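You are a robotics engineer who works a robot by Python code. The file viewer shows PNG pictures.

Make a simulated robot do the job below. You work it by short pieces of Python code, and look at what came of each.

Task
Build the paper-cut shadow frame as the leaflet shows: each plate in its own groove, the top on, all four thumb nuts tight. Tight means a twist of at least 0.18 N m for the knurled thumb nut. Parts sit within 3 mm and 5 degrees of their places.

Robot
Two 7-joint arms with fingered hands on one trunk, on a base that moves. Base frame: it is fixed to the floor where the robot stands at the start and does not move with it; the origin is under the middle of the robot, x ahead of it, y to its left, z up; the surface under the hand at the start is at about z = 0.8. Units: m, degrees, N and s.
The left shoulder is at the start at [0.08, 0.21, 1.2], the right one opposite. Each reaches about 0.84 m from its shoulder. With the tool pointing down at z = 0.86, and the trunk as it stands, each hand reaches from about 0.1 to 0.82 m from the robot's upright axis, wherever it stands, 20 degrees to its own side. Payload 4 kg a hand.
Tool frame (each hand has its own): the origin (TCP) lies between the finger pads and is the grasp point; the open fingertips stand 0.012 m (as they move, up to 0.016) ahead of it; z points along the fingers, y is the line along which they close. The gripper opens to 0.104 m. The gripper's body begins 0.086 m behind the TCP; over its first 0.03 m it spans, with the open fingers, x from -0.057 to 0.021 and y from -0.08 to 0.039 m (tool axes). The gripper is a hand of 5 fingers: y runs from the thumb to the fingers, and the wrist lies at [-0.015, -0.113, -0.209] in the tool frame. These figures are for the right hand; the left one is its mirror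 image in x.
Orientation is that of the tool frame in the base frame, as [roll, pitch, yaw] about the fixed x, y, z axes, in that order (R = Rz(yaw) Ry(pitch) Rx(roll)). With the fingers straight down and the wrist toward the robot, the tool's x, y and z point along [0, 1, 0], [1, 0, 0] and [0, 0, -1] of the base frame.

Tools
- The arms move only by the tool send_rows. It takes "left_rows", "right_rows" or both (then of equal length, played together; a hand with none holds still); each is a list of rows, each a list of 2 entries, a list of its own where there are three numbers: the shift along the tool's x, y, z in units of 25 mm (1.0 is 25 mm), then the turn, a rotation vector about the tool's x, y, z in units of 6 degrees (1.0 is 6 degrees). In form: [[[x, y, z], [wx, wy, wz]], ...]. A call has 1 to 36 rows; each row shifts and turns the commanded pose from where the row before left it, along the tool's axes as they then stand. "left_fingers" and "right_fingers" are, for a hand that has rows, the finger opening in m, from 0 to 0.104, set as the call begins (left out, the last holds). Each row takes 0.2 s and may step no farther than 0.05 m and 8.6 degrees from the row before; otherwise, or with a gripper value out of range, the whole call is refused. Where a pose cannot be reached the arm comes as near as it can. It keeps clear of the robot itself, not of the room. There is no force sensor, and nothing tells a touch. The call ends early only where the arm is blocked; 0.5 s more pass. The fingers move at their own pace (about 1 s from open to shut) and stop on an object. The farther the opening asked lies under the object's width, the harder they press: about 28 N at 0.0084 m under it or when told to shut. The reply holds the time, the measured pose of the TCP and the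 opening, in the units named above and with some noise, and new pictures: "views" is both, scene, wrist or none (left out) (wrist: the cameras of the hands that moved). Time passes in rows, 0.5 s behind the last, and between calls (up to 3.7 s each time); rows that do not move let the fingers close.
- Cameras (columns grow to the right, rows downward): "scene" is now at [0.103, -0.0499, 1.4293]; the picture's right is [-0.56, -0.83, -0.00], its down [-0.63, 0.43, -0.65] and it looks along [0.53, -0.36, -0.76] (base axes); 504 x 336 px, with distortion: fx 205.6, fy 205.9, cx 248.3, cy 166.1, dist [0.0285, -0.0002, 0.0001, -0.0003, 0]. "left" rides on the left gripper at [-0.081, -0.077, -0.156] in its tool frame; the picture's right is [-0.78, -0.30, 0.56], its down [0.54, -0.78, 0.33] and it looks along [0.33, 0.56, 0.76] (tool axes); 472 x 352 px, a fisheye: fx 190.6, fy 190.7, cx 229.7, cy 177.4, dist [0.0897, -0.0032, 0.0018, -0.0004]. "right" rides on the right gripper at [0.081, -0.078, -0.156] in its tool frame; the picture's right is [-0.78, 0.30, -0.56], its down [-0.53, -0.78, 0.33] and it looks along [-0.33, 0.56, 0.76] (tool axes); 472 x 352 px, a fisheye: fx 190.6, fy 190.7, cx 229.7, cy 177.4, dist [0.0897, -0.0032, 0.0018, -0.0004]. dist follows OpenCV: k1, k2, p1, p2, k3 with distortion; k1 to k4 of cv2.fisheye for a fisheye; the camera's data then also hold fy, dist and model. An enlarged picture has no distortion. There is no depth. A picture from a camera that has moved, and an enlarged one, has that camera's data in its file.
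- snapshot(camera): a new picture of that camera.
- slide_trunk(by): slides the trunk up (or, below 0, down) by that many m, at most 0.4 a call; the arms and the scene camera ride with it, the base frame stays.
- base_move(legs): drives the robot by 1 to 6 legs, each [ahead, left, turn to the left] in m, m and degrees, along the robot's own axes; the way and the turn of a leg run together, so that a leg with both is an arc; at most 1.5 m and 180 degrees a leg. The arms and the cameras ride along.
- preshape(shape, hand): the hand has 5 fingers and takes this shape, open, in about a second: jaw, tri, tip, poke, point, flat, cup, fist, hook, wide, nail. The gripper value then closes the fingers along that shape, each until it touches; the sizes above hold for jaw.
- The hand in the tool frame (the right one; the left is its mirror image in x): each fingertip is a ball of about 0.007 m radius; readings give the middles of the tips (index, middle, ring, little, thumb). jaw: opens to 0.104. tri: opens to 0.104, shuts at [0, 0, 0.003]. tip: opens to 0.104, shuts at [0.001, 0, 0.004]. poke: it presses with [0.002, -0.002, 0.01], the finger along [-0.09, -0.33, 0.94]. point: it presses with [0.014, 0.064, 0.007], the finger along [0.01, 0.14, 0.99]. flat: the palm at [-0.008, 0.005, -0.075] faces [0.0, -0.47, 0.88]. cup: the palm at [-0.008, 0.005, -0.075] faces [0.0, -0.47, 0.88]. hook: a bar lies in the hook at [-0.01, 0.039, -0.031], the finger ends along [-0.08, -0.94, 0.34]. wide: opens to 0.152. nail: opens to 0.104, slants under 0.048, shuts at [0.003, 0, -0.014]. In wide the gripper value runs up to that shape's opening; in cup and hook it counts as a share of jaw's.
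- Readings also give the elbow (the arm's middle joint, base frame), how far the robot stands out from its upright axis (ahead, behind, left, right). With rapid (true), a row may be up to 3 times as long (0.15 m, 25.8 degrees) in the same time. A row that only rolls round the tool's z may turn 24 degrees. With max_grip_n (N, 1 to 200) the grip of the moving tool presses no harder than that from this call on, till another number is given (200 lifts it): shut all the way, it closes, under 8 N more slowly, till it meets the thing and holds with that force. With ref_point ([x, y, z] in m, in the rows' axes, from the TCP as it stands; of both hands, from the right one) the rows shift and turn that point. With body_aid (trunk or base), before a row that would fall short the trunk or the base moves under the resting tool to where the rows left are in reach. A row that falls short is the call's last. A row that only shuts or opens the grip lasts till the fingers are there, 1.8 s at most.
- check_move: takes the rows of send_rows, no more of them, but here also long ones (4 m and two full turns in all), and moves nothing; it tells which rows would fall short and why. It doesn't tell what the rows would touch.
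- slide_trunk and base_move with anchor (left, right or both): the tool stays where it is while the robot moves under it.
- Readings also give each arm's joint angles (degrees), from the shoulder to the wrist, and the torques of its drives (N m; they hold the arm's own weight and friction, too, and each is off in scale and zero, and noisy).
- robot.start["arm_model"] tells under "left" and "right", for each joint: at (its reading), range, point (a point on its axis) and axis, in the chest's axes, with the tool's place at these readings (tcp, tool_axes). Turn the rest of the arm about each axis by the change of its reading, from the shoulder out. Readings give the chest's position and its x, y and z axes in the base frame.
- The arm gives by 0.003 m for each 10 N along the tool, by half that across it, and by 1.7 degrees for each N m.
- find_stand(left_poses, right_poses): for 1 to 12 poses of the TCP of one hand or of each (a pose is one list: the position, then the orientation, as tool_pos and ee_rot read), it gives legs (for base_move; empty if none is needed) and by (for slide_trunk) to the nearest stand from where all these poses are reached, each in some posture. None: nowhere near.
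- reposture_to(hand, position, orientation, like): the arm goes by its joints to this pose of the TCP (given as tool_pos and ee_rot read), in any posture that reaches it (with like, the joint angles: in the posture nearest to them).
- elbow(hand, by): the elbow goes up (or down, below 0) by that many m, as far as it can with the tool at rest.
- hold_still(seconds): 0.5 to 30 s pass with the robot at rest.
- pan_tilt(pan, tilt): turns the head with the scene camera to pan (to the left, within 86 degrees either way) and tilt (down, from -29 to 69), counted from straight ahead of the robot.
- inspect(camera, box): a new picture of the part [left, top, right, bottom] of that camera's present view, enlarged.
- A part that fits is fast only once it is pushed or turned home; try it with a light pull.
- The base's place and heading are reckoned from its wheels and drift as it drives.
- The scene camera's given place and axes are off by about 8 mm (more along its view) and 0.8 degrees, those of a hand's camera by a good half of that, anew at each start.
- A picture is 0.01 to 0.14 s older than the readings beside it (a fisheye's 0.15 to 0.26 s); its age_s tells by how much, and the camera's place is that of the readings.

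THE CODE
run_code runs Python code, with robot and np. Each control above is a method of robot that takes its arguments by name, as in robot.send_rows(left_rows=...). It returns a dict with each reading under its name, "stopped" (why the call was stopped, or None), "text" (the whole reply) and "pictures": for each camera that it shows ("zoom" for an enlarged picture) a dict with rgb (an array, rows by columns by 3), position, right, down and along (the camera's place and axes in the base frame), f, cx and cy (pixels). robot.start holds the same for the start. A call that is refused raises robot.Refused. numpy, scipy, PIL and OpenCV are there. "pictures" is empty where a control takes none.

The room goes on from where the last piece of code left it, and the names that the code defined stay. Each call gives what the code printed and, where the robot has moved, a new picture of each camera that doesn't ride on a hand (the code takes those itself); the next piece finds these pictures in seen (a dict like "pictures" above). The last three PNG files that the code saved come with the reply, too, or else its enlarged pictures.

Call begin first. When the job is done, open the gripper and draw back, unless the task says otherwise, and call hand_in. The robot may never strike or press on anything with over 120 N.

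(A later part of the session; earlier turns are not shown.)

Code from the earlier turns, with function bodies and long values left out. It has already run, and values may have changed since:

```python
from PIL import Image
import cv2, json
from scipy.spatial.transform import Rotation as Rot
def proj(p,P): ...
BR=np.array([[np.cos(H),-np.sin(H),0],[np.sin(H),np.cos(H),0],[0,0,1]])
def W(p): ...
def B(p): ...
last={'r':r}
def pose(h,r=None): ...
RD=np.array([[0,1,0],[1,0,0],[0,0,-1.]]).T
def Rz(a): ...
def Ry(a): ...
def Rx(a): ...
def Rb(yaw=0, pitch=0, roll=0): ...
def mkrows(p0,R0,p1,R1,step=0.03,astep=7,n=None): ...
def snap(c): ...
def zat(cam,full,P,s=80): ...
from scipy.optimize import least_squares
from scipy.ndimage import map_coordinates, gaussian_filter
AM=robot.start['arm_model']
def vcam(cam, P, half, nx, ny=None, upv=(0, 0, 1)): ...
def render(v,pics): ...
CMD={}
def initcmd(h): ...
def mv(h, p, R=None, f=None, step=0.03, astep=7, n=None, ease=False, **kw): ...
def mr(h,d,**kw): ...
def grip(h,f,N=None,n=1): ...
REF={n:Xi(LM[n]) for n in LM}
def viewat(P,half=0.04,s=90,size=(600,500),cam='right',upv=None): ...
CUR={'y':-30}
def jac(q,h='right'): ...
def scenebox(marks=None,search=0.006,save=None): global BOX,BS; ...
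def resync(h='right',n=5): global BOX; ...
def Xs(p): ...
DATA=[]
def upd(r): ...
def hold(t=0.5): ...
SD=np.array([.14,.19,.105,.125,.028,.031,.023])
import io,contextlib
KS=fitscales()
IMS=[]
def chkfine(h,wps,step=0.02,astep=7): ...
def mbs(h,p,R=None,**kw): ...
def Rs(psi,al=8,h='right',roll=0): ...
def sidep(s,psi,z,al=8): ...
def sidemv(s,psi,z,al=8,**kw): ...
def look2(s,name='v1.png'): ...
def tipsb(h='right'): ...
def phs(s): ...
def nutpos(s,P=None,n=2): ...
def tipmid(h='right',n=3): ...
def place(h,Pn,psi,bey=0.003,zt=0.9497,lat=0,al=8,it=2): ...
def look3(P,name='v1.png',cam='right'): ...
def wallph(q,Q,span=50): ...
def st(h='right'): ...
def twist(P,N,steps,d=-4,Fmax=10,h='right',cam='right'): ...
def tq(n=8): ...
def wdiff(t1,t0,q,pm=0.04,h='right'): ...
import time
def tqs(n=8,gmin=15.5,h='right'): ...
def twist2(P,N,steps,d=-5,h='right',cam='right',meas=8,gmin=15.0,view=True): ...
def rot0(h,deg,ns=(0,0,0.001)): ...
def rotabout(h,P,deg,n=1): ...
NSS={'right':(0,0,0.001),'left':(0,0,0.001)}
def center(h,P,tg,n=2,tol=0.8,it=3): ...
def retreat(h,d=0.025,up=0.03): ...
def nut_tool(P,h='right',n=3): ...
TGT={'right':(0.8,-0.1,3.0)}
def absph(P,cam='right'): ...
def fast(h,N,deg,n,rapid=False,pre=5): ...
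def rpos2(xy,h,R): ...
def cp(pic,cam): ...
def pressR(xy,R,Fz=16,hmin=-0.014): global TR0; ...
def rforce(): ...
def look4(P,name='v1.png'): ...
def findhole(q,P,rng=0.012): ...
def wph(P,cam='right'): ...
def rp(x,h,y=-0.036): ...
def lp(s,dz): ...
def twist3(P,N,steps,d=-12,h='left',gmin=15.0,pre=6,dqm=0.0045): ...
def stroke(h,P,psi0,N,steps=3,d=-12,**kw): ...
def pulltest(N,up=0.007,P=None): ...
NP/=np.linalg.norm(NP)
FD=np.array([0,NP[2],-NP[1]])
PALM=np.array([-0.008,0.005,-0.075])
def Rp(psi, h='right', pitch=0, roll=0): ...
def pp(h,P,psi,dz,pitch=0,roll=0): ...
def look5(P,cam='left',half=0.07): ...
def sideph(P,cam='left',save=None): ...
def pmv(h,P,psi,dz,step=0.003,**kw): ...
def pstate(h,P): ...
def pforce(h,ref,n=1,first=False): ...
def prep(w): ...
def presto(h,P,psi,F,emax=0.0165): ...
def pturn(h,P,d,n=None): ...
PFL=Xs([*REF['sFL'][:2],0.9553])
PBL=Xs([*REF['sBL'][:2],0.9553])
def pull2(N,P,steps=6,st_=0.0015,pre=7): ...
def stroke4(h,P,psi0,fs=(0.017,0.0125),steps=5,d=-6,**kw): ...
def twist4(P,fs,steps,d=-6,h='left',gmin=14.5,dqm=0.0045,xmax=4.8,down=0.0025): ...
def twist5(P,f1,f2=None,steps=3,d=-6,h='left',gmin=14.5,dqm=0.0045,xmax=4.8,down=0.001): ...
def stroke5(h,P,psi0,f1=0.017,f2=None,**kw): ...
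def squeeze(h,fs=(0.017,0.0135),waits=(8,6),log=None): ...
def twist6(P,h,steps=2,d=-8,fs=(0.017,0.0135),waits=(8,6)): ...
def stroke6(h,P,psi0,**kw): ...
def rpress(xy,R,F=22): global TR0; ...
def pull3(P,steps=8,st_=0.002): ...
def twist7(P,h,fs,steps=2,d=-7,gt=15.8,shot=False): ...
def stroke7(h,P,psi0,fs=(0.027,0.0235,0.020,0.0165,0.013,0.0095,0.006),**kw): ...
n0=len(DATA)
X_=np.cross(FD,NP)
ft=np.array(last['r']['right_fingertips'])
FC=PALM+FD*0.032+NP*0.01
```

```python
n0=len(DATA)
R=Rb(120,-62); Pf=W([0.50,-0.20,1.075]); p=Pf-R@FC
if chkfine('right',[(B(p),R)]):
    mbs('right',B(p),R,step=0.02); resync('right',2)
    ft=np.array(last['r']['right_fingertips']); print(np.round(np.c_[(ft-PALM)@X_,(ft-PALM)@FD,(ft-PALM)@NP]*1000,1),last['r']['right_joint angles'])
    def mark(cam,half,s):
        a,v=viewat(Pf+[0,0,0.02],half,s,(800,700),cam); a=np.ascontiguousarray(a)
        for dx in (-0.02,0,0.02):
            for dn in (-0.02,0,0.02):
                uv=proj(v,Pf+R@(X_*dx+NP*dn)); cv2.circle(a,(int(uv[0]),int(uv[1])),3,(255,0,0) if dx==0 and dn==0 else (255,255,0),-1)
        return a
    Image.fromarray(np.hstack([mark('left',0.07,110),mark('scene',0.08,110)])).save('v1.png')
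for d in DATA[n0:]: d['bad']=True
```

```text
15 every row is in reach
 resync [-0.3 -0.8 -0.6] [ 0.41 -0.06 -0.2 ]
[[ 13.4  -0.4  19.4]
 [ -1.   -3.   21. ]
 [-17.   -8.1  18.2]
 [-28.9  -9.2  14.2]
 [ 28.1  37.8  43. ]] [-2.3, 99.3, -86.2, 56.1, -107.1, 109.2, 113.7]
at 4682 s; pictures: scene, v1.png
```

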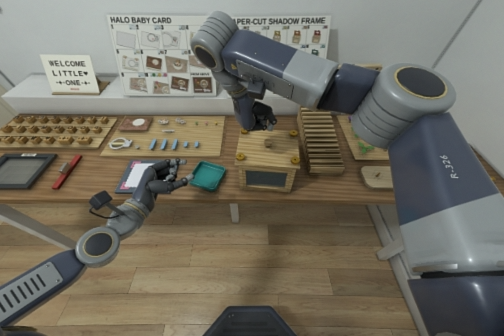

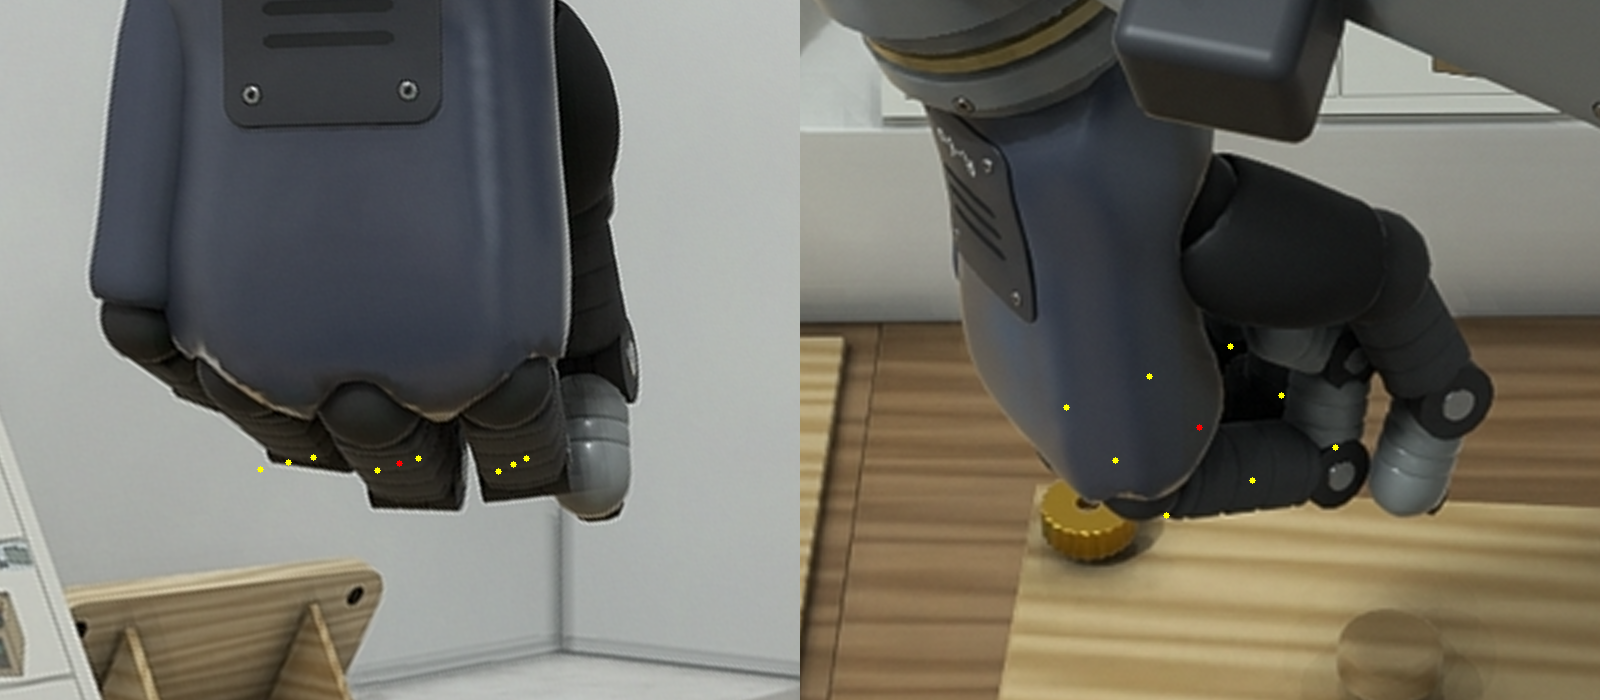

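```python
n0=len(DATA)
print(np.round(B(CMD['left'][0]),3))
Rl=Rs(-45,4,'left')
if chkfine('left',[([0.37,0.0,0.99],Rl),([0.37,0.0,0.875],Rl)]):
    mbs('left',[0.37,0.0,0.99],Rl,step=0.02); mbs('left',[0.37,0.0,0.875],Rl,step=0.02); resync('left',2)
print('left cam',np.round(B(snap('left')['position']),3))
FC=PALM+X_*0.011+FD*0.034+NP*0.010
FS=dict(yaw=110,pitch=-76,roll=0,dz=0.05)
def fp(P,yaw,dz):
    R=Rb(yaw,FS['pitch'],FS['roll']); return np.array([P[0],P[1],0.9553+dz])-R@FC,R
def fmv(P,yaw,dz,step=0.003,**kw):
    p,R=fp(P,yaw,dz); FS['yaw']=yaw; FS['dz']=dz
    with contextlib.redirect_stdout(io.StringIO()): mv('right',p,R,step=step,**kw)
    e=np.linalg.norm(pose('right')[0]-p)
    if dz>0.004 and e>0.008: initcmd('right'); raise RuntimeError('short')
for yaw in (150,130,110,90):
    w=[fp(PFL,yaw,0.08),fp(PFL,yaw,-0.015),fp(PFL,yaw-25,-0.015)]; print(yaw,end=' '); chkfine('right',[(B(p),R) for p,R in w],step=0.03,astep=8)
for d in DATA[n0:]: d['bad']=True
```

```text
[ 0.42 -0.02  0.99]
9 left hand would fall short: row 4, 5, 6, 7, 8, 9 (row 4: joint 1, 3 at its end (1 is at the shoulder); short by 0.008 m and 0.0 degrees; another posture of the arm reaches the last pose; with body_aid the robot looks for a place from which the rows are in reac
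left cam [0.284 0.065 1.089]
150 13 every row is in reach
130 11 every row is in reach
110 11 right hand would fall short: row 11 (row 11: joint 4 at its end (1 is at the shoulder); short by 0.004 m and 5.0 degrees; no clear posture reaches the last pose from here; it does with the base 0.1 m ahead and 0.0 to the left; it does with the tool turned by [
90 13 right hand would fall short: row 10, 11, 12, 13 (row 10: joint 4 at its end (1 is at the shoulder); short by 0.005 m and 6.0 degrees; no clear posture reaches the last pose from here; it does with the base 0.1 m ahead and 0.0 to the left; it does with the tool
at 4682 s; pictures: scene
```

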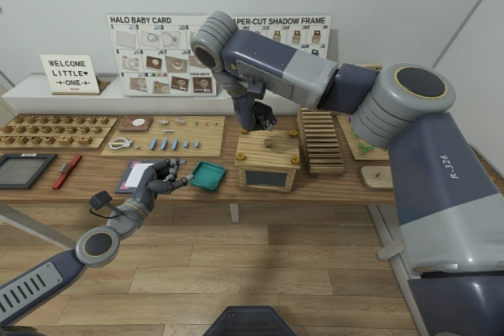

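```python
def fk(q,h='right'):
    m=AM[h]; R=np.eye(3); t=np.zeros(3); A=[];P=[]
    for i in range(7):
        a=np.array(m['axis'][i]);a=a/np.linalg.norm(a); c=np.array(m['point'][i]); A.append(R@a); P.append(R@c+t)
        Ri=Rot.from_rotvec(a*np.radians(q[i]-m['at'][i])).as_matrix(); t=R@(c-Ri@c)+t; R=R@Ri
    return R@np.array(m['tcp'])+t,R@np.array(m['tool_axes']).T,np.array(A),np.array(P)
q=np.array(last['r']['right_joint angles']); p,R,A,P=fk(q); ch=B(np.array(last['r']['chest position'])); print(np.round(p+ch,3),np.round(B(CMD['right'][0]),3)); print(np.round(R.T@BR.T@CMD['right'][1],2))
KJ=np.array([520,520,520,400,150,150,150.]); RG=np.array(AM['right']['range'])
def comp(q,c=FC):
    p,R,A,P=fk(q); pc=p+R@c; lv=np.cross(A,pc-P)[:,2]; d=(np.cross(A,p-P)*(lv/KJ)[:,None]).sum(0); return d*1000,lv
def ik(pb,Rw,ch,q0,wc=1.0,c=FC):
    Rt=BR.T@Rw
    def f(q):
        p,R,A,P=fk(q); lv=np.cross(A,p+R@c-P)[:,2]
        lim=np.clip(np.maximum(RG[:,0]+15-q,q-RG[:,1]+15),0,None)
        return np.r_[(p+ch-pb)*1000,np.degrees(Rot.from_matrix(R@Rt.T).as_rotvec())*3,wc*lv/np.sqrt(KJ)*60,lim*0.2]
    s=least_squares(f,np.clip(q0,RG[:,0]+1,RG[:,1]-1),bounds=(RG[:,0],RG[:,1]),max_nfev=60); return s.x,np.linalg.norm(s.fun[:6]),s.cost
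rng=np.random.default_rng(0); T0=time.time()
for ch_ in ([0.17,-0.08,1.42],[0.17,-0.08,1.28]):
  for nm,Pn in (('FL',PFL),('BL',PBL)):
    for yaw in (-60,0,60,120,180,240):
        p,R=fp(Pn,yaw,0); best=None
        for k in range(4):
            x,e,c=ik(B(p),R,np.array(ch_),rng.uniform(RG[:,0],RG[:,1])*0.7 if k else q)
            if e<1 and (best is None or c<best[1]): best=(x,c)
        if best: print(ch_[2],nm,yaw,np.round(best[0]),'lag mm/N',np.round(comp(best[0])[0],2),'elbow',np.round(fk(best[0])[3][3]+ch_,2))
print(time.time()-T0)
```

```text
[ 0.519 -0.252  1.078] [ 0.522 -0.255  1.076]
[[ 1.  0.  0.]
 [-0.  1. -0.]
 [-0.  0.  1.]]
1.42 FL -60 [  42.   68. -132.   85.  -60.   41.  -99.] lag mm/N [0.04 0.21 0.3 ] elbow [ 0.45 -0.49  1.32]
1.42 FL 0 [ -47.   72.  130.   66. -103.  -83.  -19.] lag mm/N [0.06 0.12 0.27] elbow [ 0.43 -0.07  1.34]
1.42 FL 60 [   1.   64. -117.   64.   84.  -94.   11.] lag mm/N [ 0.11 -0.02  0.28] elbow [ 0.52 -0.31  1.3 ]
1.42 FL 120 [   4.   54. -116.   82. -141.  100.  157.] lag mm/N [ 0.23 -0.05  0.3 ] elbow [ 0.49 -0.32  1.25]
1.42 FL 180 [ 60. -53. -44. 102. -22. -26. 158.] lag mm/N [ 0.35 -0.21  0.53] elbow [ 0.11 -0.08  1.25]
1.42 FL 240 [ 52. -29. -37. 104.  22. -73.  95.] lag mm/N [0.27 0.   0.44] elbow [ 0.14 -0.17  1.17]
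1.42 BL -60 [  26.   73. -132.   58.  -32.   54. -118.] lag mm/N [0.23 0.14 0.38] elbow [ 0.5  -0.43  1.34]
1.42 BL 0 [-25.  62. 105.  24. -93. -98.  -3.] lag mm/N [0.18 0.14 0.39] elbow [ 0.48 -0.16  1.29]
1.42 BL 60 [-41.  64. 109.  29.  57.  85. 138.] lag mm/N [0.2  0.02 0.4 ] elbow [ 0.44 -0.1   1.29]
1.42 BL 120 [   2.   60. -111.   63. -138.   88.  140.] lag mm/N [ 0.36 -0.07  0.44] elbow [ 0.51 -0.32  1.28]
1.42 BL 180 [ 92. -51. -62.  88. -24. -32. 144.] lag mm/N [ 0.29 -0.12  0.52] elbow [ 0.24 -0.05  1.24]
1.42 BL 240 [  40.   68. -132.   85. -124.   10.   11.] lag mm/N [0.23 0.24 0.48] elbow [ 0.45 -0.48  1.32]
1.28 FL -60 [  39.   98. -132.  105.  -36.   38.  -99.] lag mm/N [0.02 0.15 0.22] elbow [ 0.47 -0.48  1.34]
1.28 FL 0 [-54.  90. 122.  85.  68.  93. 155.] lag mm/N [0.01 0.08 0.27] elbow [ 0.41 -0.04  1.29]
1.28 FL 60 [  -2.   97. -132.   83.  116.  -88.   13.] lag mm/N [ 0.06 -0.03  0.27] elbow [ 0.54 -0.29  1.33]
1.28 FL 120 [  -5.   92. -125.  101.   76.  -93.  -11.] lag mm/N [ 0.19 -0.05  0.3 ] elbow [ 0.55 -0.28  1.3 ]
1.28 FL 180 [   8.   89. -132.  124. -149.   83.  136.] lag mm/N [0.24 0.06 0.33] elbow [ 0.54 -0.34  1.29]
1.28 FL 240 [  55.   78. -128.  127. -149.   34.   39.] lag mm/N [-0.03  0.28  0.39] elbow [ 0.4  -0.54  1.23]
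1.28 BL -60 [  32.   93. -126.   78.  -31.   57. -106.] lag mm/N [0.17 0.16 0.37] elbow [ 0.49 -0.46  1.31]
1.28 BL 0 [  14.   82. -112.   52.  120. -100.   35.] lag mm/N [0.09 0.07 0.39] elbow [ 0.53 -0.38  1.25]
1.28 BL 60 [ -53.   76.   99.   54. -117.  -94.  -60.] lag mm/N [ 0.1  -0.02  0.41] elbow [ 0.41 -0.04  1.21]
1.28 BL 120 [   7.   80. -109.   82. -123.  100.  141.] lag mm/N [ 0.26 -0.07  0.44] elbow [ 0.54 -0.34  1.23]
1.28 BL 180 [  19.   92. -127.  108. -145.   64.  115.] lag mm/N [0.35 0.05 0.46] elbow [ 0.52 -0.4   1.3 ]
1.28 BL 240 [  37.   98. -132.  105. -118.    9.   29.] lag mm/N [0.17 0.23 0.42] elbow [ 0.47 -0.48  1.34]
19.328815698623657
at 4682 s; pictures: none, as the robot has not moved
```

```python
n0=len(DATA)
Rl=Rs(-60,8,'left')
if chkfine('left',[([0.44,-0.01,0.92],Rl)]): mbs('left',[0.44,-0.01,0.92],Rl,step=0.02); resync('left',2)
print('left cam',np.round(B(snap('left')['position']),3))
print(scenebox(['sFL','sFR'],0.008)); PFL=Xs([*REF['sFL'][:2],0.9553]); PFL[2]=0.9555
fmv(PFL,145,0.07,0.02); resync('right',3); fmv(PFL,145,0.012,0.01)
def look6(P,name='v1.png'):
    a,_=viewat(P+[0,0,0.008],0.05,90,(800,600),'left'); b,_=viewat(P+[0,0,0.008],0.06,90,(800,600),'scene'); Image.fromarray(np.hstack([a,b])).save(name)
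look6(PFL); print(last['r']['right_joint angles'],comp(np.array(last['r']['right_joint angles']))[0])
for d in DATA[n0:]: d['bad']=True
```

```text
4 every row is in reach
 resync [ 2.7 -0.8 -1.2] [-0.41  0.06 -0.09]
left cam [0.306 0.076 1.019]
(array([ 552.2, -249.6,  953.1]), np.float64(-5.66), 2)
 resync [-0.2  2.6  0.4] [ 0.31  0.07 -0.37]
[-8.8, 92.2, -103.4, 63.0, -119.0, 91.1, 109.4] [ 0.3019 -0.0195  0.6947]
at 4689 s; pictures: scene, v1.png
```

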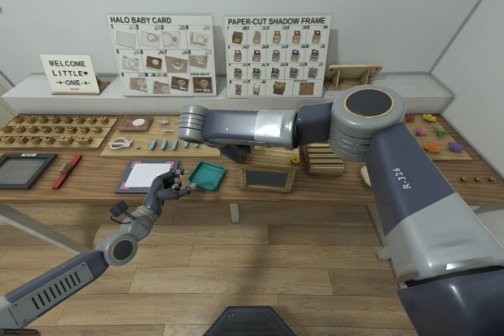

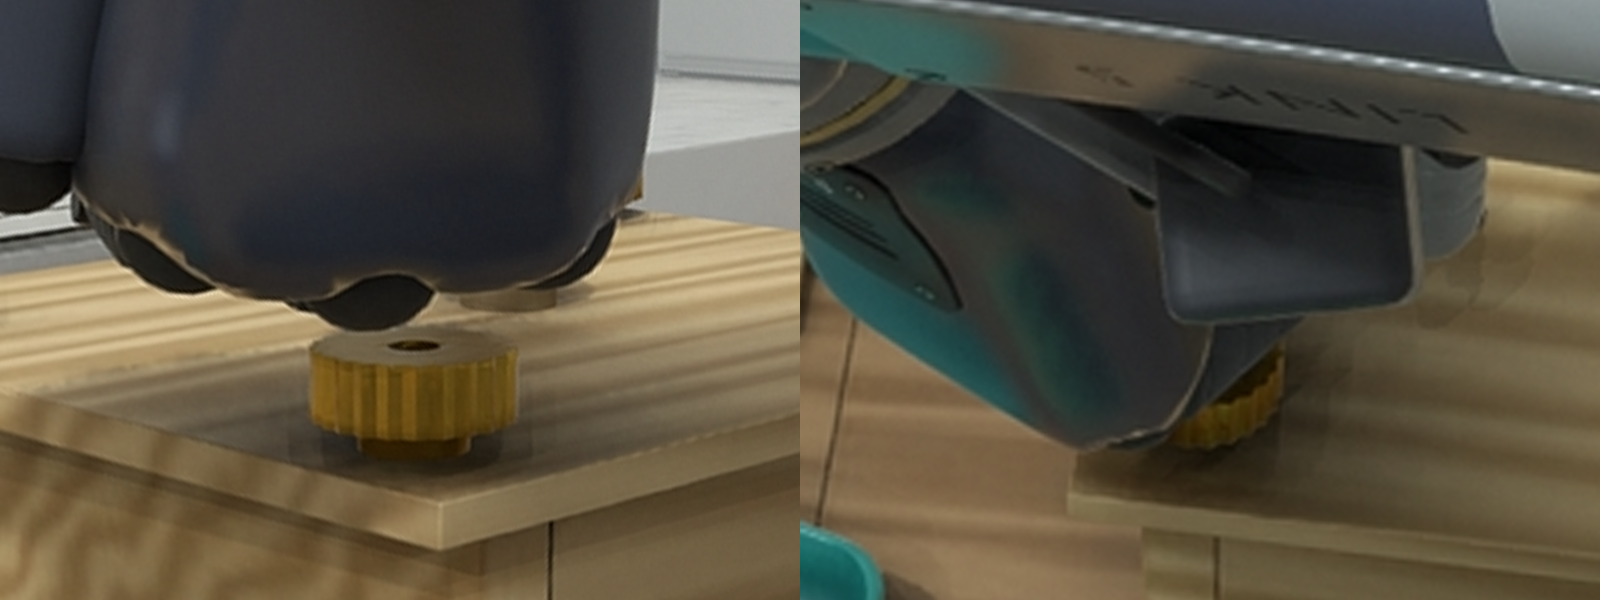

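```python
n0=len(DATA)
def fp(P,yaw,dz):
    R=BR@Rz(yaw)@Rx(FS['roll'])@Ry(-FS['pitch'])@RD; return np.array([P[0],P[1],0.9553+dz])-R@FC,R
FS['roll']=-7
def fforce(ref,n=2,first=False):
    t,q=(np.array([last['r']['right_joint torques']]),np.array(last['r']['right_joint angles'])) if first else tqs(n,-99,'right')
    dt=(t.mean(0)-ref.mean(0))/KS; J=jac(q); sd=np.sqrt(SD**2*(1/len(t)+1/len(ref))+(0.02*dt)**2)
    r_=B(CMD['right'][1]@FC); S=np.eye(6); S[3:,:3]=np.array([[0,-r_[2],r_[1]],[r_[2],0,-r_[0]],[-r_[1],r_[0],0]])
    A=np.r_[(J@S)/sd[:,None],np.diag([1/30,1/30,1/80,1/.3,1/.3,1/1.])]; x=np.linalg.lstsq(A,np.r_[dt/sd,np.zeros(6)],rcond=None)[0]; C=np.sqrt(np.diag(np.linalg.inv(A.T@A)))
    a=np.radians(FS['yaw']); Rm=np.array([[np.cos(a),np.sin(a)],[-np.sin(a),np.cos(a)]]); c=Rm@np.array([-x[4],x[3]])/min(x[2],-3)*1000
    return 'F %s Mz %.3f(%.3f) load at dorsal/thumb %s'%(np.round(x[:3],1),x[5],C[5],np.round(c)),x
def fstate(P):
    p,R=pose('right'); return np.round(B(p+R@FC-P)*1000,1)
fmv(PFL,145,0.008); REFF,q=tqs(4,-99)
for dz in (0.004,0.0,-0.004,-0.008,-0.012):
    fmv(PFL,145,dz); s,x=fforce(REFF,2); print(dz,s,fstate(PFL))
    if x[2]<-11: break
look6(PFL)
for d in DATA[n0:]: d['bad']=True
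```

```text
0.004 F [-0.9  0.5 -2.4] Mz -0.051(0.076) load at dorsal/thumb [-36. -50.] [-0.8 -1.2  3.3]
0.0 F [ 0.   1.1 -9.3] Mz 0.085(0.076) load at dorsal/thumb [-26. -12.] [-0.2 -1.8  2.7]
-0.004 F [ -0.1   0.9 -18.7] Mz 0.149(0.076) load at dorsal/thumb [-14.  -2.] [ 0.1 -1.6  2.4]
at 4697 s; pictures: scene, v1.png
```

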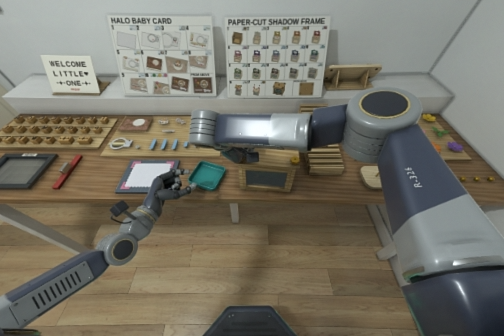

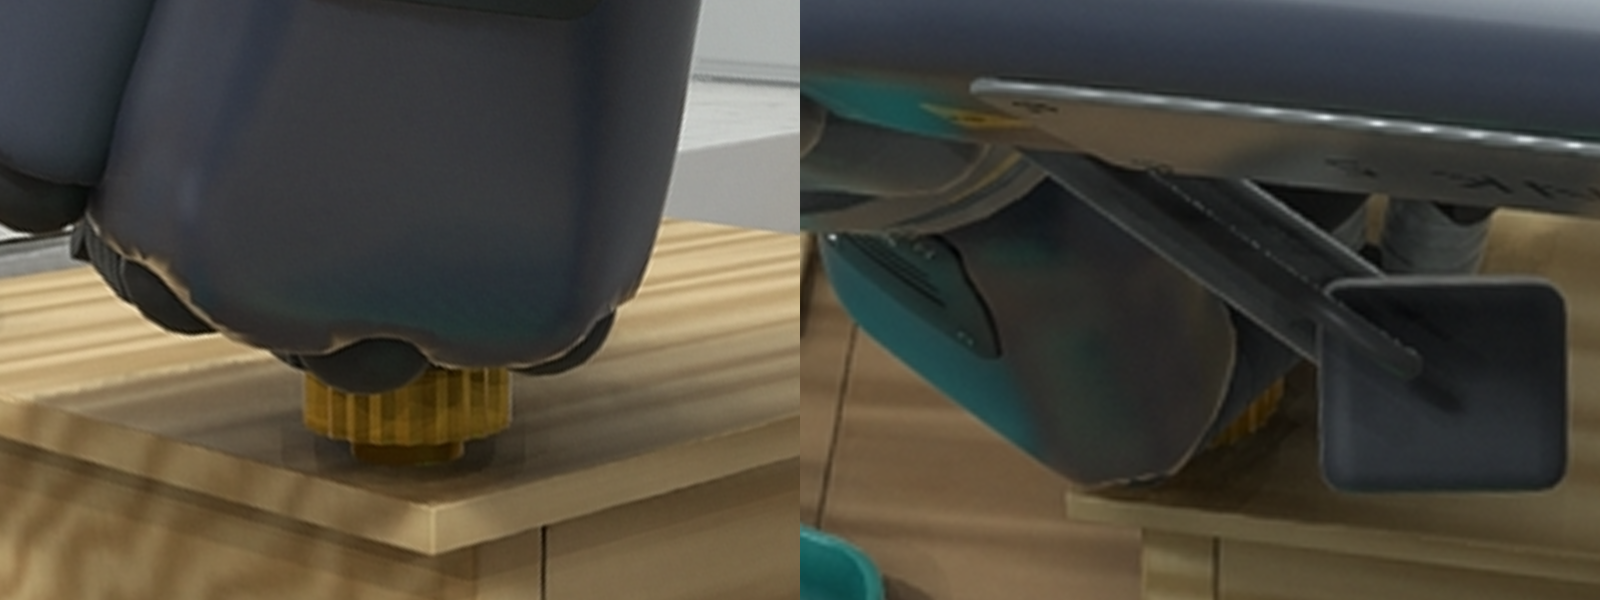

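```python
n0=len(DATA)
fmv(PFL,145,-0.0075); fmv(PFL,145,-0.010)
for pt_ in (-76,-78,-80,-82):
    FS['pitch']=pt_; fmv(PFL,145,-0.010); s,x=fforce(REFF,2); print(pt_,s,fstate(PFL),np.round(np.array(last['r']['right_fingertips'])[:2]*1000,1).tolist())
look6(PFL)
for d in DATA[n0:]: d['bad']=True
```

```text
-76 F [  1.7   3.3 -31.1] Mz 0.353(0.078) load at dorsal/thumb [-9.  6.] [ 0.6 -1.6  2.8] [[6.4, -5.0, -57.3], [-8.7, -6.3, -58.0]]
-78 F [  1.7   3.6 -31.5] Mz 0.211(0.083) load at dorsal/thumb [ 1. -2.] [-1.4 -1.6  2.6] [[4.9, -5.3, -57.9], [-8.1, -6.7, -57.1]]
-80 F [  1.    1.5 -30.4] Mz 0.057(0.084) load at dorsal/thumb [ 3. -7.] [-0.6 -0.7  3. ] [[4.9, -5.3, -57.9], [-9.4, -6.6, -56.9]]
-82 F [  1.4   4.  -32.7] Mz -0.179(0.091) load at dorsal/thumb [  4. -17.] [-1.2 -2.   2.7] [[5.0, -5.0, -58.1], [-8.4, -7.4, -56.2]]
at 4705 s; pictures: scene, v1.png
```

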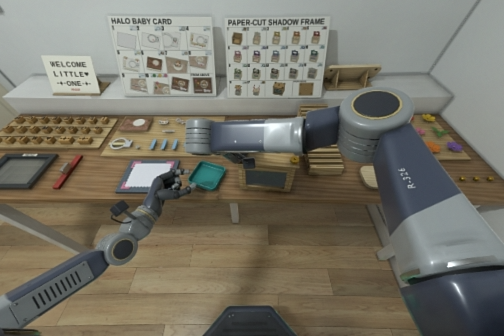

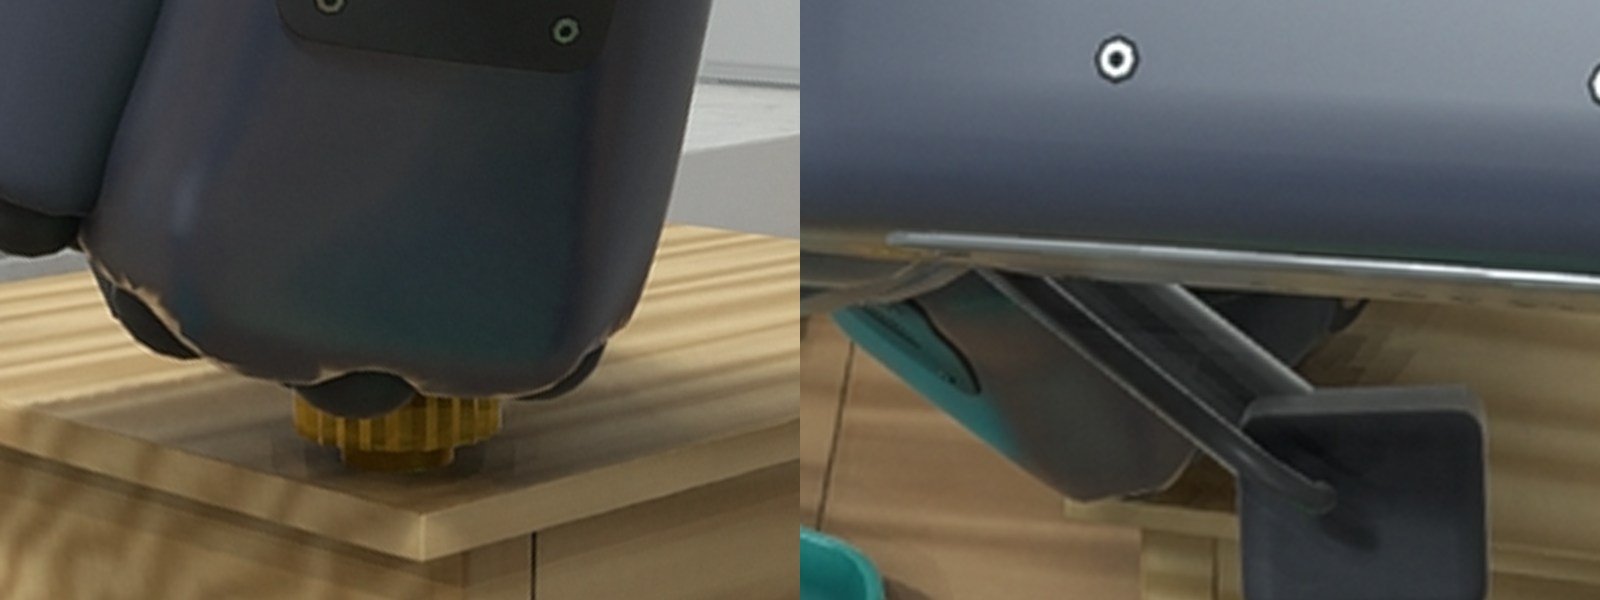

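```python
n0=len(DATA)
def lowph(P,cam='left'):
    # knurl phase from the lower half of the wall
    full=cp(snap(cam),cam); q=cp(zat(cam,full,P,60),cam); v=vcam(full['position'],P-[0,0,0.007],0.03,600,400,(0,0,1)); im=render(v,[q]); f=im.astype(float)
    m=((f[...,2]<0.27*f[...,0])&(f[...,0]>45)&(f[...,1]<0.9*f[...,0])).astype(np.uint8); m=cv2.morphologyEx(m,cv2.MORPH_CLOSE,np.ones((3,15),np.uint8)); m=cv2.morphologyEx(m,cv2.MORPH_OPEN,np.ones((7,15),np.uint8))
    n_,lab,stt,cen=cv2.connectedComponentsWithStats(m); k=1+np.argmax(stt[1:,4]); mm=lab==k
    ext=np.array([(np.argmax(r),599-np.argmax(r[::-1])) if r.any() else (0,0) for r in mm]); wd=ext[:,1]-ext[:,0]; rows=np.where(wd>0.96*wd.max())[0]
    xl,xr=ext[rows].mean(0); xc=(xl+xr)/2; rr=(xr-xl)/2; yb=rows.max()
    el=np.arcsin((full['position']-P)[2]/np.linalg.norm(full['position']-P)); a=np.radians(np.linspace(-55,55,441))
    ss=[cv2.remap((f[...,0]+f[...,1]).astype(np.float32),(xc+rr*0.97*np.sin(a)).astype(np.float32)[None],(yb-8+dy+rr*np.sin(el)*np.cos(a)*0.8).astype(np.float32)[None],cv2.INTER_LINEAR)[0] for dy in np.linspace(-22,-6,6)]
    s=np.log(np.mean(ss,0)+8); s=s-gaussian_filter(s,40); wn=np.hanning(len(s)); kk=np.sum(s*wn*np.exp(1j*24*a))/wn.sum()
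    IMS.append(im[100:330,120:480]); return '%.1f(%.3f) x%.1f r%.1f y%.1f'%(np.degrees(np.angle(kk))/24%15,abs(kk),xc/10,rr/10,yb/10)
def showims(name='v2.png',nc=5):
    ims=list(IMS)
    while len(ims)%nc: ims.append(ims[0]*0)
    Image.fromarray(np.vstack([np.hstack(ims[i:i+nc]) for i in range(0,len(ims),nc)])).save(name)
def tofro(P,y0,dz,reps=2,amp=8,ph=True):
    out={'cw':[],'ccw':[]}
    fmv(P,y0+amp,dz,astep=4)
    for k in range(reps):
        for nm,ys in (('cw',(y0,)),('x',(y0-amp,)),('ccw',(y0,)),('x',(y0+amp,))):
            if k==reps-1 and nm=='x' and ys[0]>y0: break
            fmv(P,ys[0],dz,astep=4)
            if nm!='x':
                t=[last['r']['right_joint torques']]+list(tqs(2,-99)[0]); out[nm]+=t
            if ph: print('  ',nm,ys[0],lowph(P),fstate(P))
    return np.array(out['cw']),np.array(out['ccw']),np.array(last['r']['right_joint angles'])
def wfist(dt,q,n):
    J=jac(q); sd=np.sqrt(SD**2*n+(0.02*dt)**2); r_=B(CMD['right'][1]@FC); S=np.eye(6); S[3:,:3]=np.array([[0,-r_[2],r_[1]],[r_[2],0,-r_[0]],[-r_[1],r_[0],0]])
    A=np.r_[(J@S)/sd[:,None],np.diag([1/30,1/30,1/80,1/.15,1/.15,1/1.])]; x=np.linalg.lstsq(A,np.r_[dt/KS/sd,np.zeros(6)],rcond=None)[0]; return np.round(x,3),round(np.sqrt(np.linalg.inv(A.T@A)[5,5]),3)
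FS['pitch']=-78; IMS=[]
fmv(PFL,145,-0.010); fmv(PFL,145,0.012,0.005); print(lowph(PFL))
b1,b2,q=tofro(PFL,142,0.012,ph=False); print('free cw-ccw',wfist(b1.mean(0)-b2.mean(0),q,2/6))
fmv(PFL,150,0.012); fmv(PFL,150,0.0,0.004); fmv(PFL,150,-0.009)
try:
    c1,c2,q=tofro(PFL,142,-0.009)
    print('press',wfist((c1.mean(0)+c2.mean(0)-b1.mean(0)-b2.mean(0))/2,q,1/6))
    print('cw-ccw',wfist(c1.mean(0)-c2.mean(0)-b1.mean(0)+b2.mean(0),q,4/6),'first only',wfist(c1[::3].mean(0)-c2[::3].mean(0)-b1.mean(0)+b2.mean(0),q,1+2/6))
    fmv(PFL,134,-0.009,astep=4); print(lowph(PFL))
finally:
    fmv(PFL,FS['yaw'],0.012,0.005); print(lowph(PFL)); showims()
for d in DATA[n0:]: d['bad']=True
```

```text
9.6(0.028) x32.0 r12.4 y20.9
free cw-ccw (array([-0.408, -0.061, -0.044, -0.011, -0.062,  0.   ]), np.float64(0.052))
   cw 142 9.3(0.036) x29.3 r12.3 y21.7 [-0.9 -1.5  2.3]
   x 134 9.3(0.031) x30.5 r12.4 y21.2 [-1.7  1.5  1.8]
   ccw 142 9.9(0.037) x30.0 r12.4 y21.4 [0.9 0.2 3.4]
   x 150 9.8(0.042) x29.9 r12.4 y21.4 [ 0.  -0.8  2.6]
   cw 142 9.0(0.036) x29.6 r12.4 y21.6 [-1.3 -0.2  2.5]
   x 134 9.3(0.032) x29.8 r12.3 y21.5 [-1.8  2.   1.3]
   ccw 142 10.0(0.036) x30.0 r12.4 y21.4 [-0.3  0.6  2. ]
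press (array([  1.29 ,  -0.372, -27.683,  -0.023,   0.119,   0.16 ]), np.float64(0.042))
cw-ccw (array([ 0.681,  0.775, -1.918,  0.296,  0.001,  0.165]), np.float64(0.064)) first only (array([ 0.022,  0.703, -1.699,  0.269,  0.044,  0.065]), np.float64(0.078))
9.3(0.033) x30.0 r12.4 y21.3
9.5(0.029) x31.3 r12.4 y20.8
at 4737 s; pictures: scene, v2.png
```

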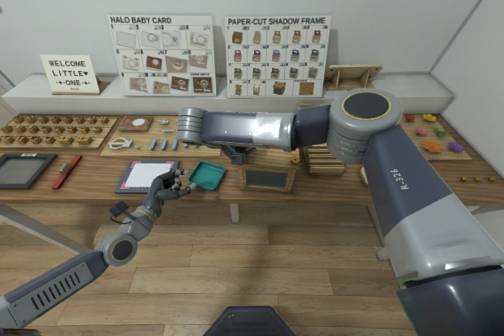

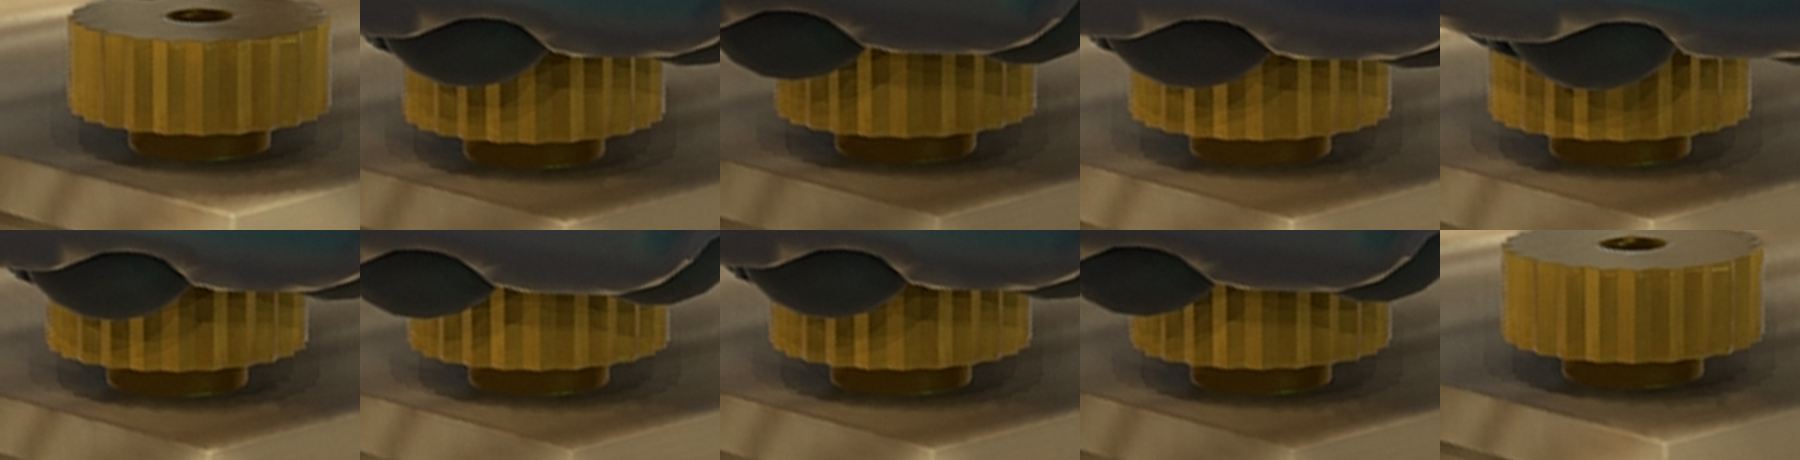

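```python
n0=len(DATA)
dv=W([np.cos(np.radians(142)),np.sin(np.radians(142)),0])-W([0,0,0])
def fd(s,dz): fmv(PFL+dv*s,142,dz,0.002)
def rd(n=2): return np.array([last['r']['right_joint torques']]+list(tqs(n,-99)[0]))
fd(0.006,0.010); fd(-0.005,0.010); fA=rd(3); fd(0.005,0.010); fB=rd(3); q=np.array(last['r']['right_joint angles'])
fd(0.005,0.0005); IMS=[]
for s,ref in ((-0.005,fA),(0.005,fB),(-0.005,fA),(0.005,fB)):
    fd(s,0.0005); e=fstate(PFL+dv*s); t=rd(2)
    w1=wfist(t[0]-ref.mean(0),q,1.25)[0]; w2=wfist(t[1:].mean(0)-ref.mean(0),q,0.75)[0]; dd=B(dv)
    print(s,'first along %.1f Fz %.1f'%(w1[:3]@dd,w1[2]),'then %.1f %.1f'%(w2[:3]@dd,w2[2]),'lag %.1f'%(e@dd),lowph(PFL))
fd(0,0.012)
for d in DATA[n0:]: d['bad']=True
```

```text
-0.005 first along -6.0 Fz -10.4 then -4.1 -10.6 lag 2.2 9.4(0.034) x30.7 r12.4 y20.8
0.005 first along 3.9 Fz -7.9 then 3.7 -7.3 lag -5.7 9.3(0.039) x31.0 r12.4 y20.6
-0.005 first along -2.1 Fz -5.9 then -1.7 -5.0 lag 0.6 9.6(0.031) x31.0 r12.4 y20.8
0.005 first along 4.7 Fz -7.4 then 3.4 -7.3 lag -5.0 9.5(0.038) x31.1 r12.4 y20.6
at 4758 s; pictures: scene, 12941_zoom.png, 12946_zoom.png, 12951_zoom.png
```

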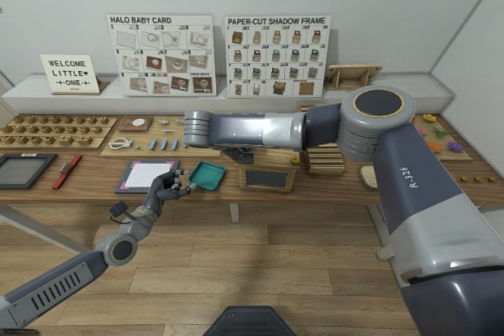

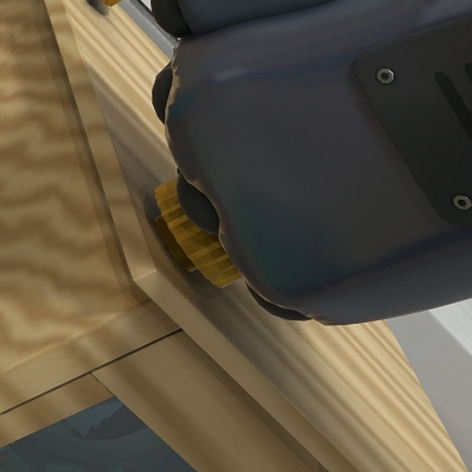

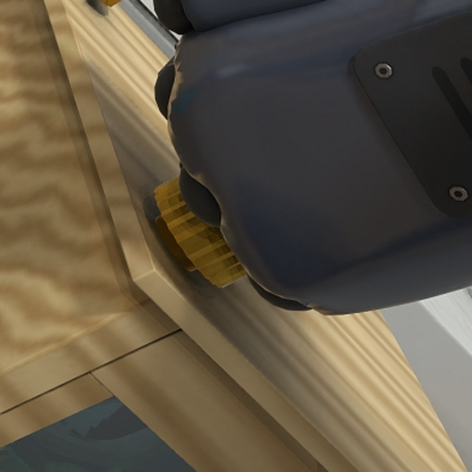

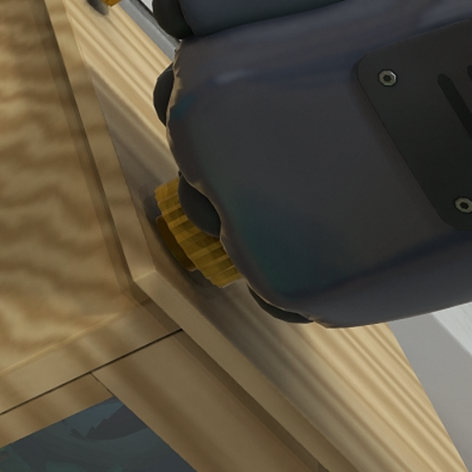

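```python
n0=len(DATA)
fmv(PFL,130,0.09,0.02)
q=np.array(last['r']['right_joint angles']); print(q,np.round(B(np.array(last['r']['chest position'])),3))
PFR=Xs([*REF['sFR'][:2],0.9553]); PBR=Xs([*REF['sBR'][:2],0.9553])
for ch_ in ([0.16,-0.08,1.2],[0.16,-0.08,1.3],[0.20,-0.02,1.25]):
  for nm,Pn in (('FL',PFL),('BL',PBL),('FR',PFR),('BR',PBR)):
    o=[]
    for yaw in (130,100,70):
        p,R=fp(Pn,yaw,0); x,e,c=ik(B(p),R,np.array(ch_),q,wc=0.3)
        o.append('%d %s %s%s'%(yaw,np.round(x).astype(int).tolist(),np.round(comp(x)[0],2).tolist(),'' if e<1 else ' FAIL'))
    print(ch_,nm,' | '.join(o))
for d in DATA[n0:]: d['bad']=True
```

```text
[  -9.9   99.   -98.    60.5 -117.3  101.8  118.9] [-0.043 -0.18   1.189]
[0.16, -0.08, 1.2] FL 130 [2, 99, -113, 114, -109, 103, 165] [0.19, -0.04, 0.32] | 100 [5, 90, -104, 99, -100, 115, 172] [0.12, -0.08, 0.31] FAIL | 70 [-13, 119, -147, 87, -46, 84, 172] [0.09, -0.03, 0.3] FAIL
[0.16, -0.08, 1.2] BL 130 [12, 91, -106, 96, -124, 100, 138] [0.25, -0.05, 0.47] | 100 [2, 100, -117, 80, -97, 100, 158] [0.21, -0.07, 0.46] | 70 [-7, 105, -135, 64, -68, 99, 170] [0.17, -0.06, 0.45]
[0.16, -0.08, 1.2] FR 130 [40, 104, -121, 136, -129, 92, 156] [0.19, -0.1, 0.29] | 100 [36, 97, -113, 124, -111, 105, 171] [0.12, -0.13, 0.28] | 70 [13, 124, -147, 107, -64, 75, 172] [0.08, -0.13, 0.28] FAIL
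[0.16, -0.08, 1.2] BR 130 [45, 95, -110, 114, -132, 88, 129] [0.26, -0.12, 0.45] | 100 [35, 96, -110, 100, -116, 100, 149] [0.19, -0.15, 0.43] | 70 [26, 102, -120, 84, -91, 100, 166] [0.14, -0.14, 0.41]
[0.16, -0.08, 1.3] FL 130 [5, 75, -118, 105, -133, 106, 163] [0.22, -0.04, 0.32] | 100 [6, 68, -106, 92, -123, 115, 172] [0.16, -0.08, 0.31] FAIL | 70 [-14, 99, -147, 75, -54, 82, 172] [0.1, -0.03, 0.31] FAIL
[0.16, -0.08, 1.3] BL 130 [10, 78, -114, 88, -135, 93, 143] [0.32, -0.05, 0.47] | 100 [2, 79, -112, 72, -117, 101, 158] [0.26, -0.08, 0.45] | 70 [-2, 79, -112, 55, -100, 105, 172] [0.2, -0.07, 0.43]
[0.16, -0.08, 1.3] FR 130 [40, 81, -136, 125, -152, 94, 157] [0.19, -0.09, 0.3] | 100 [41, 71, -121, 114, -139, 110, 165] [0.12, -0.14, 0.28] | 70 [45, 67, -109, 103, -125, 115, 172] [0.06, -0.14, 0.26] FAIL
[0.16, -0.08, 1.3] BR 130 [38, 87, -128, 105, -142, 78, 141] [0.32, -0.14, 0.45] | 100 [34, 78, -115, 92, -132, 97, 150] [0.23, -0.17, 0.42] | 70 [29, 78, -112, 76, -115, 104, 166] [0.17, -0.17, 0.4]
[0.2, -0.02, 1.25] FL 130 [14, 82, -119, 124, -129, 110, 169] [0.16, -0.07, 0.27] | 100 [21, 77, -107, 113, -115, 115, 172] [0.1, -0.1, 0.24] FAIL | 70 [-2, 116, -147, 98, -53, 73, 172] [0.04, -0.07, 0.24] FAIL
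[0.2, -0.02, 1.25] BL 130 [23, 85, -114, 108, -134, 98, 144] [0.25, -0.08, 0.4] | 100 [15, 89, -114, 93, -112, 103, 164] [0.2, -0.1, 0.38] | 70 [16, 80, -103, 77, -106, 115, 172] [0.12, -0.1, 0.37] FAIL
[0.2, -0.02, 1.25] FR 130 [58, 93, -140, 139, -159, 88, 153] [0.16, -0.1, 0.28] | 100 [56, 83, -123, 129, -137, 107, 163] [0.09, -0.15, 0.27] | 70 [60, 77, -111, 118, -121, 115, 172] [0.03, -0.16, 0.25] FAIL
[0.2, -0.02, 1.25] BR 130 [52, 100, -129, 119, -142, 73, 140] [0.28, -0.15, 0.41] | 100 [48, 89, -117, 107, -128, 95, 149] [0.19, -0.19, 0.4] | 70 [42, 89, -114, 93, -110, 103, 165] [0.12, -0.18, 0.38]
at 4759 s; pictures: scene
```

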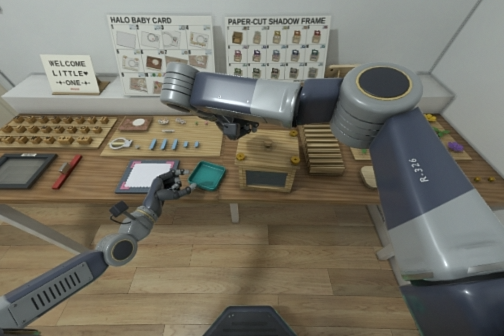

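```python
n0=len(DATA)
mbs('left',[0.44,-0.01,1.02],step=0.02)
mr('right',[-0.04,0,0.02],step=0.02)
print(last['r']['stands out'])
r=upd(robot.base_move(legs=[[0.195,0.085,0]])); print(r['stopped'],r['robot x, y, heading'],np.round(B(np.array(r['chest position'])),3))
hold(); initcmd('left'); CMD['right']=pose('right'); resync('right',3); resync('left',2)
print(np.round(B(CMD['right'][0]),3),np.round(B(CMD['left'][0]),3),np.round(np.degrees(Rot.from_matrix(fp(PFL,130,0)[1].T@CMD['right'][1]).as_rotvec()),2))
upd(robot.pan_tilt(pan=-10,tilt=55))
for d in DATA[n0:]: d['bad']=True
```

```text
!! off [-0.5 -6.3 -0.3] 0.3 None
[0.56, 0.27, 0.573, 0.281]
None [0.1012, -0.1542, -23.6] [ 0.158 -0.098  1.188]
 resync [-0.2 -0.1  0. ] [-0. -0.  0.]
 resync [-0.1 -0.2  0.1] [-0.21  0.08 -0.19]
[ 0.7   -0.126  1.084] [0.642 0.076 1.019] [-0.02 -0.24  0.15]
at 4768 s; pictures: scene
```

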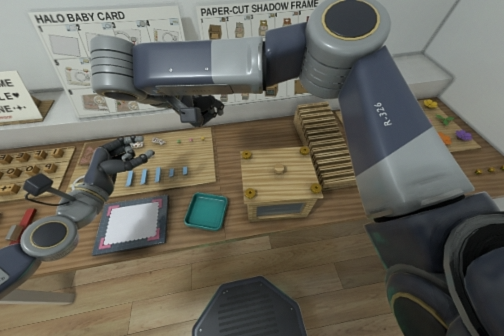

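```python
n0=len(DATA)
upd(robot.pan_tilt(pan=0,tilt=55))
print(scenebox(['sFL','sBL','sFR','sBR'],0.016,save='v2.png'))
def nuts():
    global PFL,PBL,PFR,PBR
    o=[]
    for s in ('sFL','sBL','sFR','sBR'):
        P=Xs([*REF[s][:2],0.9553]); P[2]=0.9555; o.append(P)
    PFL,PBL,PFR,PBR=o; print('nuts',[np.round(B(P)*1000,1)[:2].tolist() for P in o])
nuts()
for Rl,pl in ((Rs(-75,8,'left'),[0.57,0.0,0.925]),):
    if chkfine('left',[([pl[0],pl[1],1.0],Rl),(pl,Rl)]): mbs('left',[pl[0],pl[1],1.0],Rl,step=0.02); mbs('left',pl,Rl,step=0.02); resync('left',2)
print('left cam',np.round(B(snap('left')['position']),3))
w=[fp(PBL,140,0.08),fp(PBL,140,-0.015),fp(PBL,105,-0.015)]
if chkfine('right',[(B(p),R) for p,R in w],step=0.03,astep=8):
    fmv(PBL,140,0.08,0.02); resync('right',3)
    for P in (PBL,PFL):
        ph,amp,a0,Q,q_,s0=wph(P,'right'); print('wrist',np.round(B(Q-P)*1000,1),round(s0,2))
    a,_=viewat(PBL,0.06,110,(700,560),'right'); b,_=viewat(PBL,0.06,110,(700,560),'left'); Image.fromarray(np.hstack([a,b])).save('v1.png')
    print(last['r']['right_joint angles'])
for d in DATA[n0:]: d['bad']=True
```

```text
(array([ 554. , -249. ,  953.6]), np.float64(-5.77), 4)
nuts [[502.6, -161.5], [621.8, -173.6], [486.1, -324.5], [605.4, -336.5]]
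10 every row is in reach
 resync [ 0.8 -0.8 -0.5] [-0.11 -0.03 -0.1 ]
left cam [0.459 0.117 1.027]
13 every row is in reach
 resync [ 1.7  0.4 -0.3] [-0.18 -0.09 -0.42]
   weak find 0.61 0.014
wrist [ 1.4 -1.9  0. ] 0.61
wrist [-7.2 -2.1  0. ] 0.36
[12.2, 104.9, -98.3, 99.4, -113.3, 99.4, 128.2]
at 4777 s; pictures: scene, v2.png, v1.png
```

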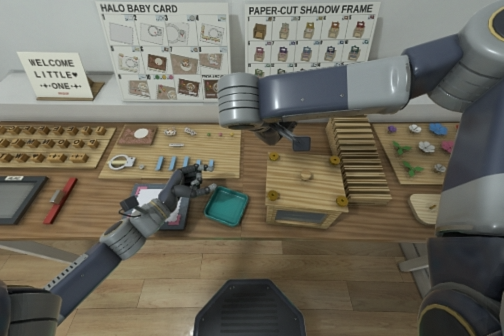

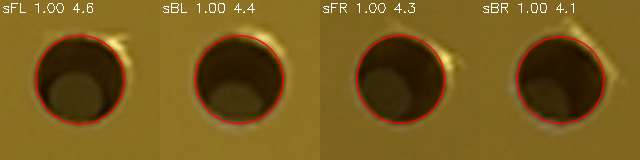

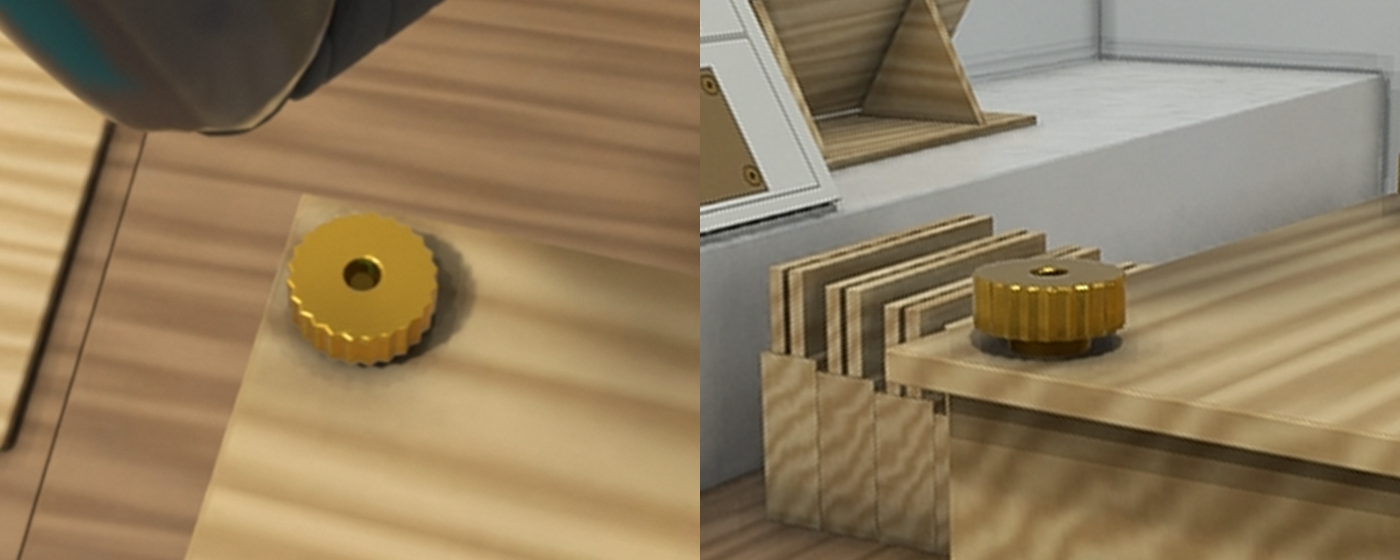

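```python
n0=len(DATA)
PBL=PBL+W([0.0007,-0.001,0])-W([0,0,0])
fmv(PBL,119,0.03,0.015); fmv(PBL,119,0.011,0.006); print(fstate(PBL))
def look7(P,name='v1.png'):
    a,_=viewat(P+[0,0,0.006],0.04,70,(900,560),'left'); b,_=viewat(P+[0,0,0.006],0.045,90,(700,560),'right'); Image.fromarray(np.hstack([a,b])).save(name)
look7(PBL)
for d in DATA[n0:]: d['bad']=True
```

```text
[-2.  -0.6  9.6]
at 4779 s; pictures: scene, v1.png
```

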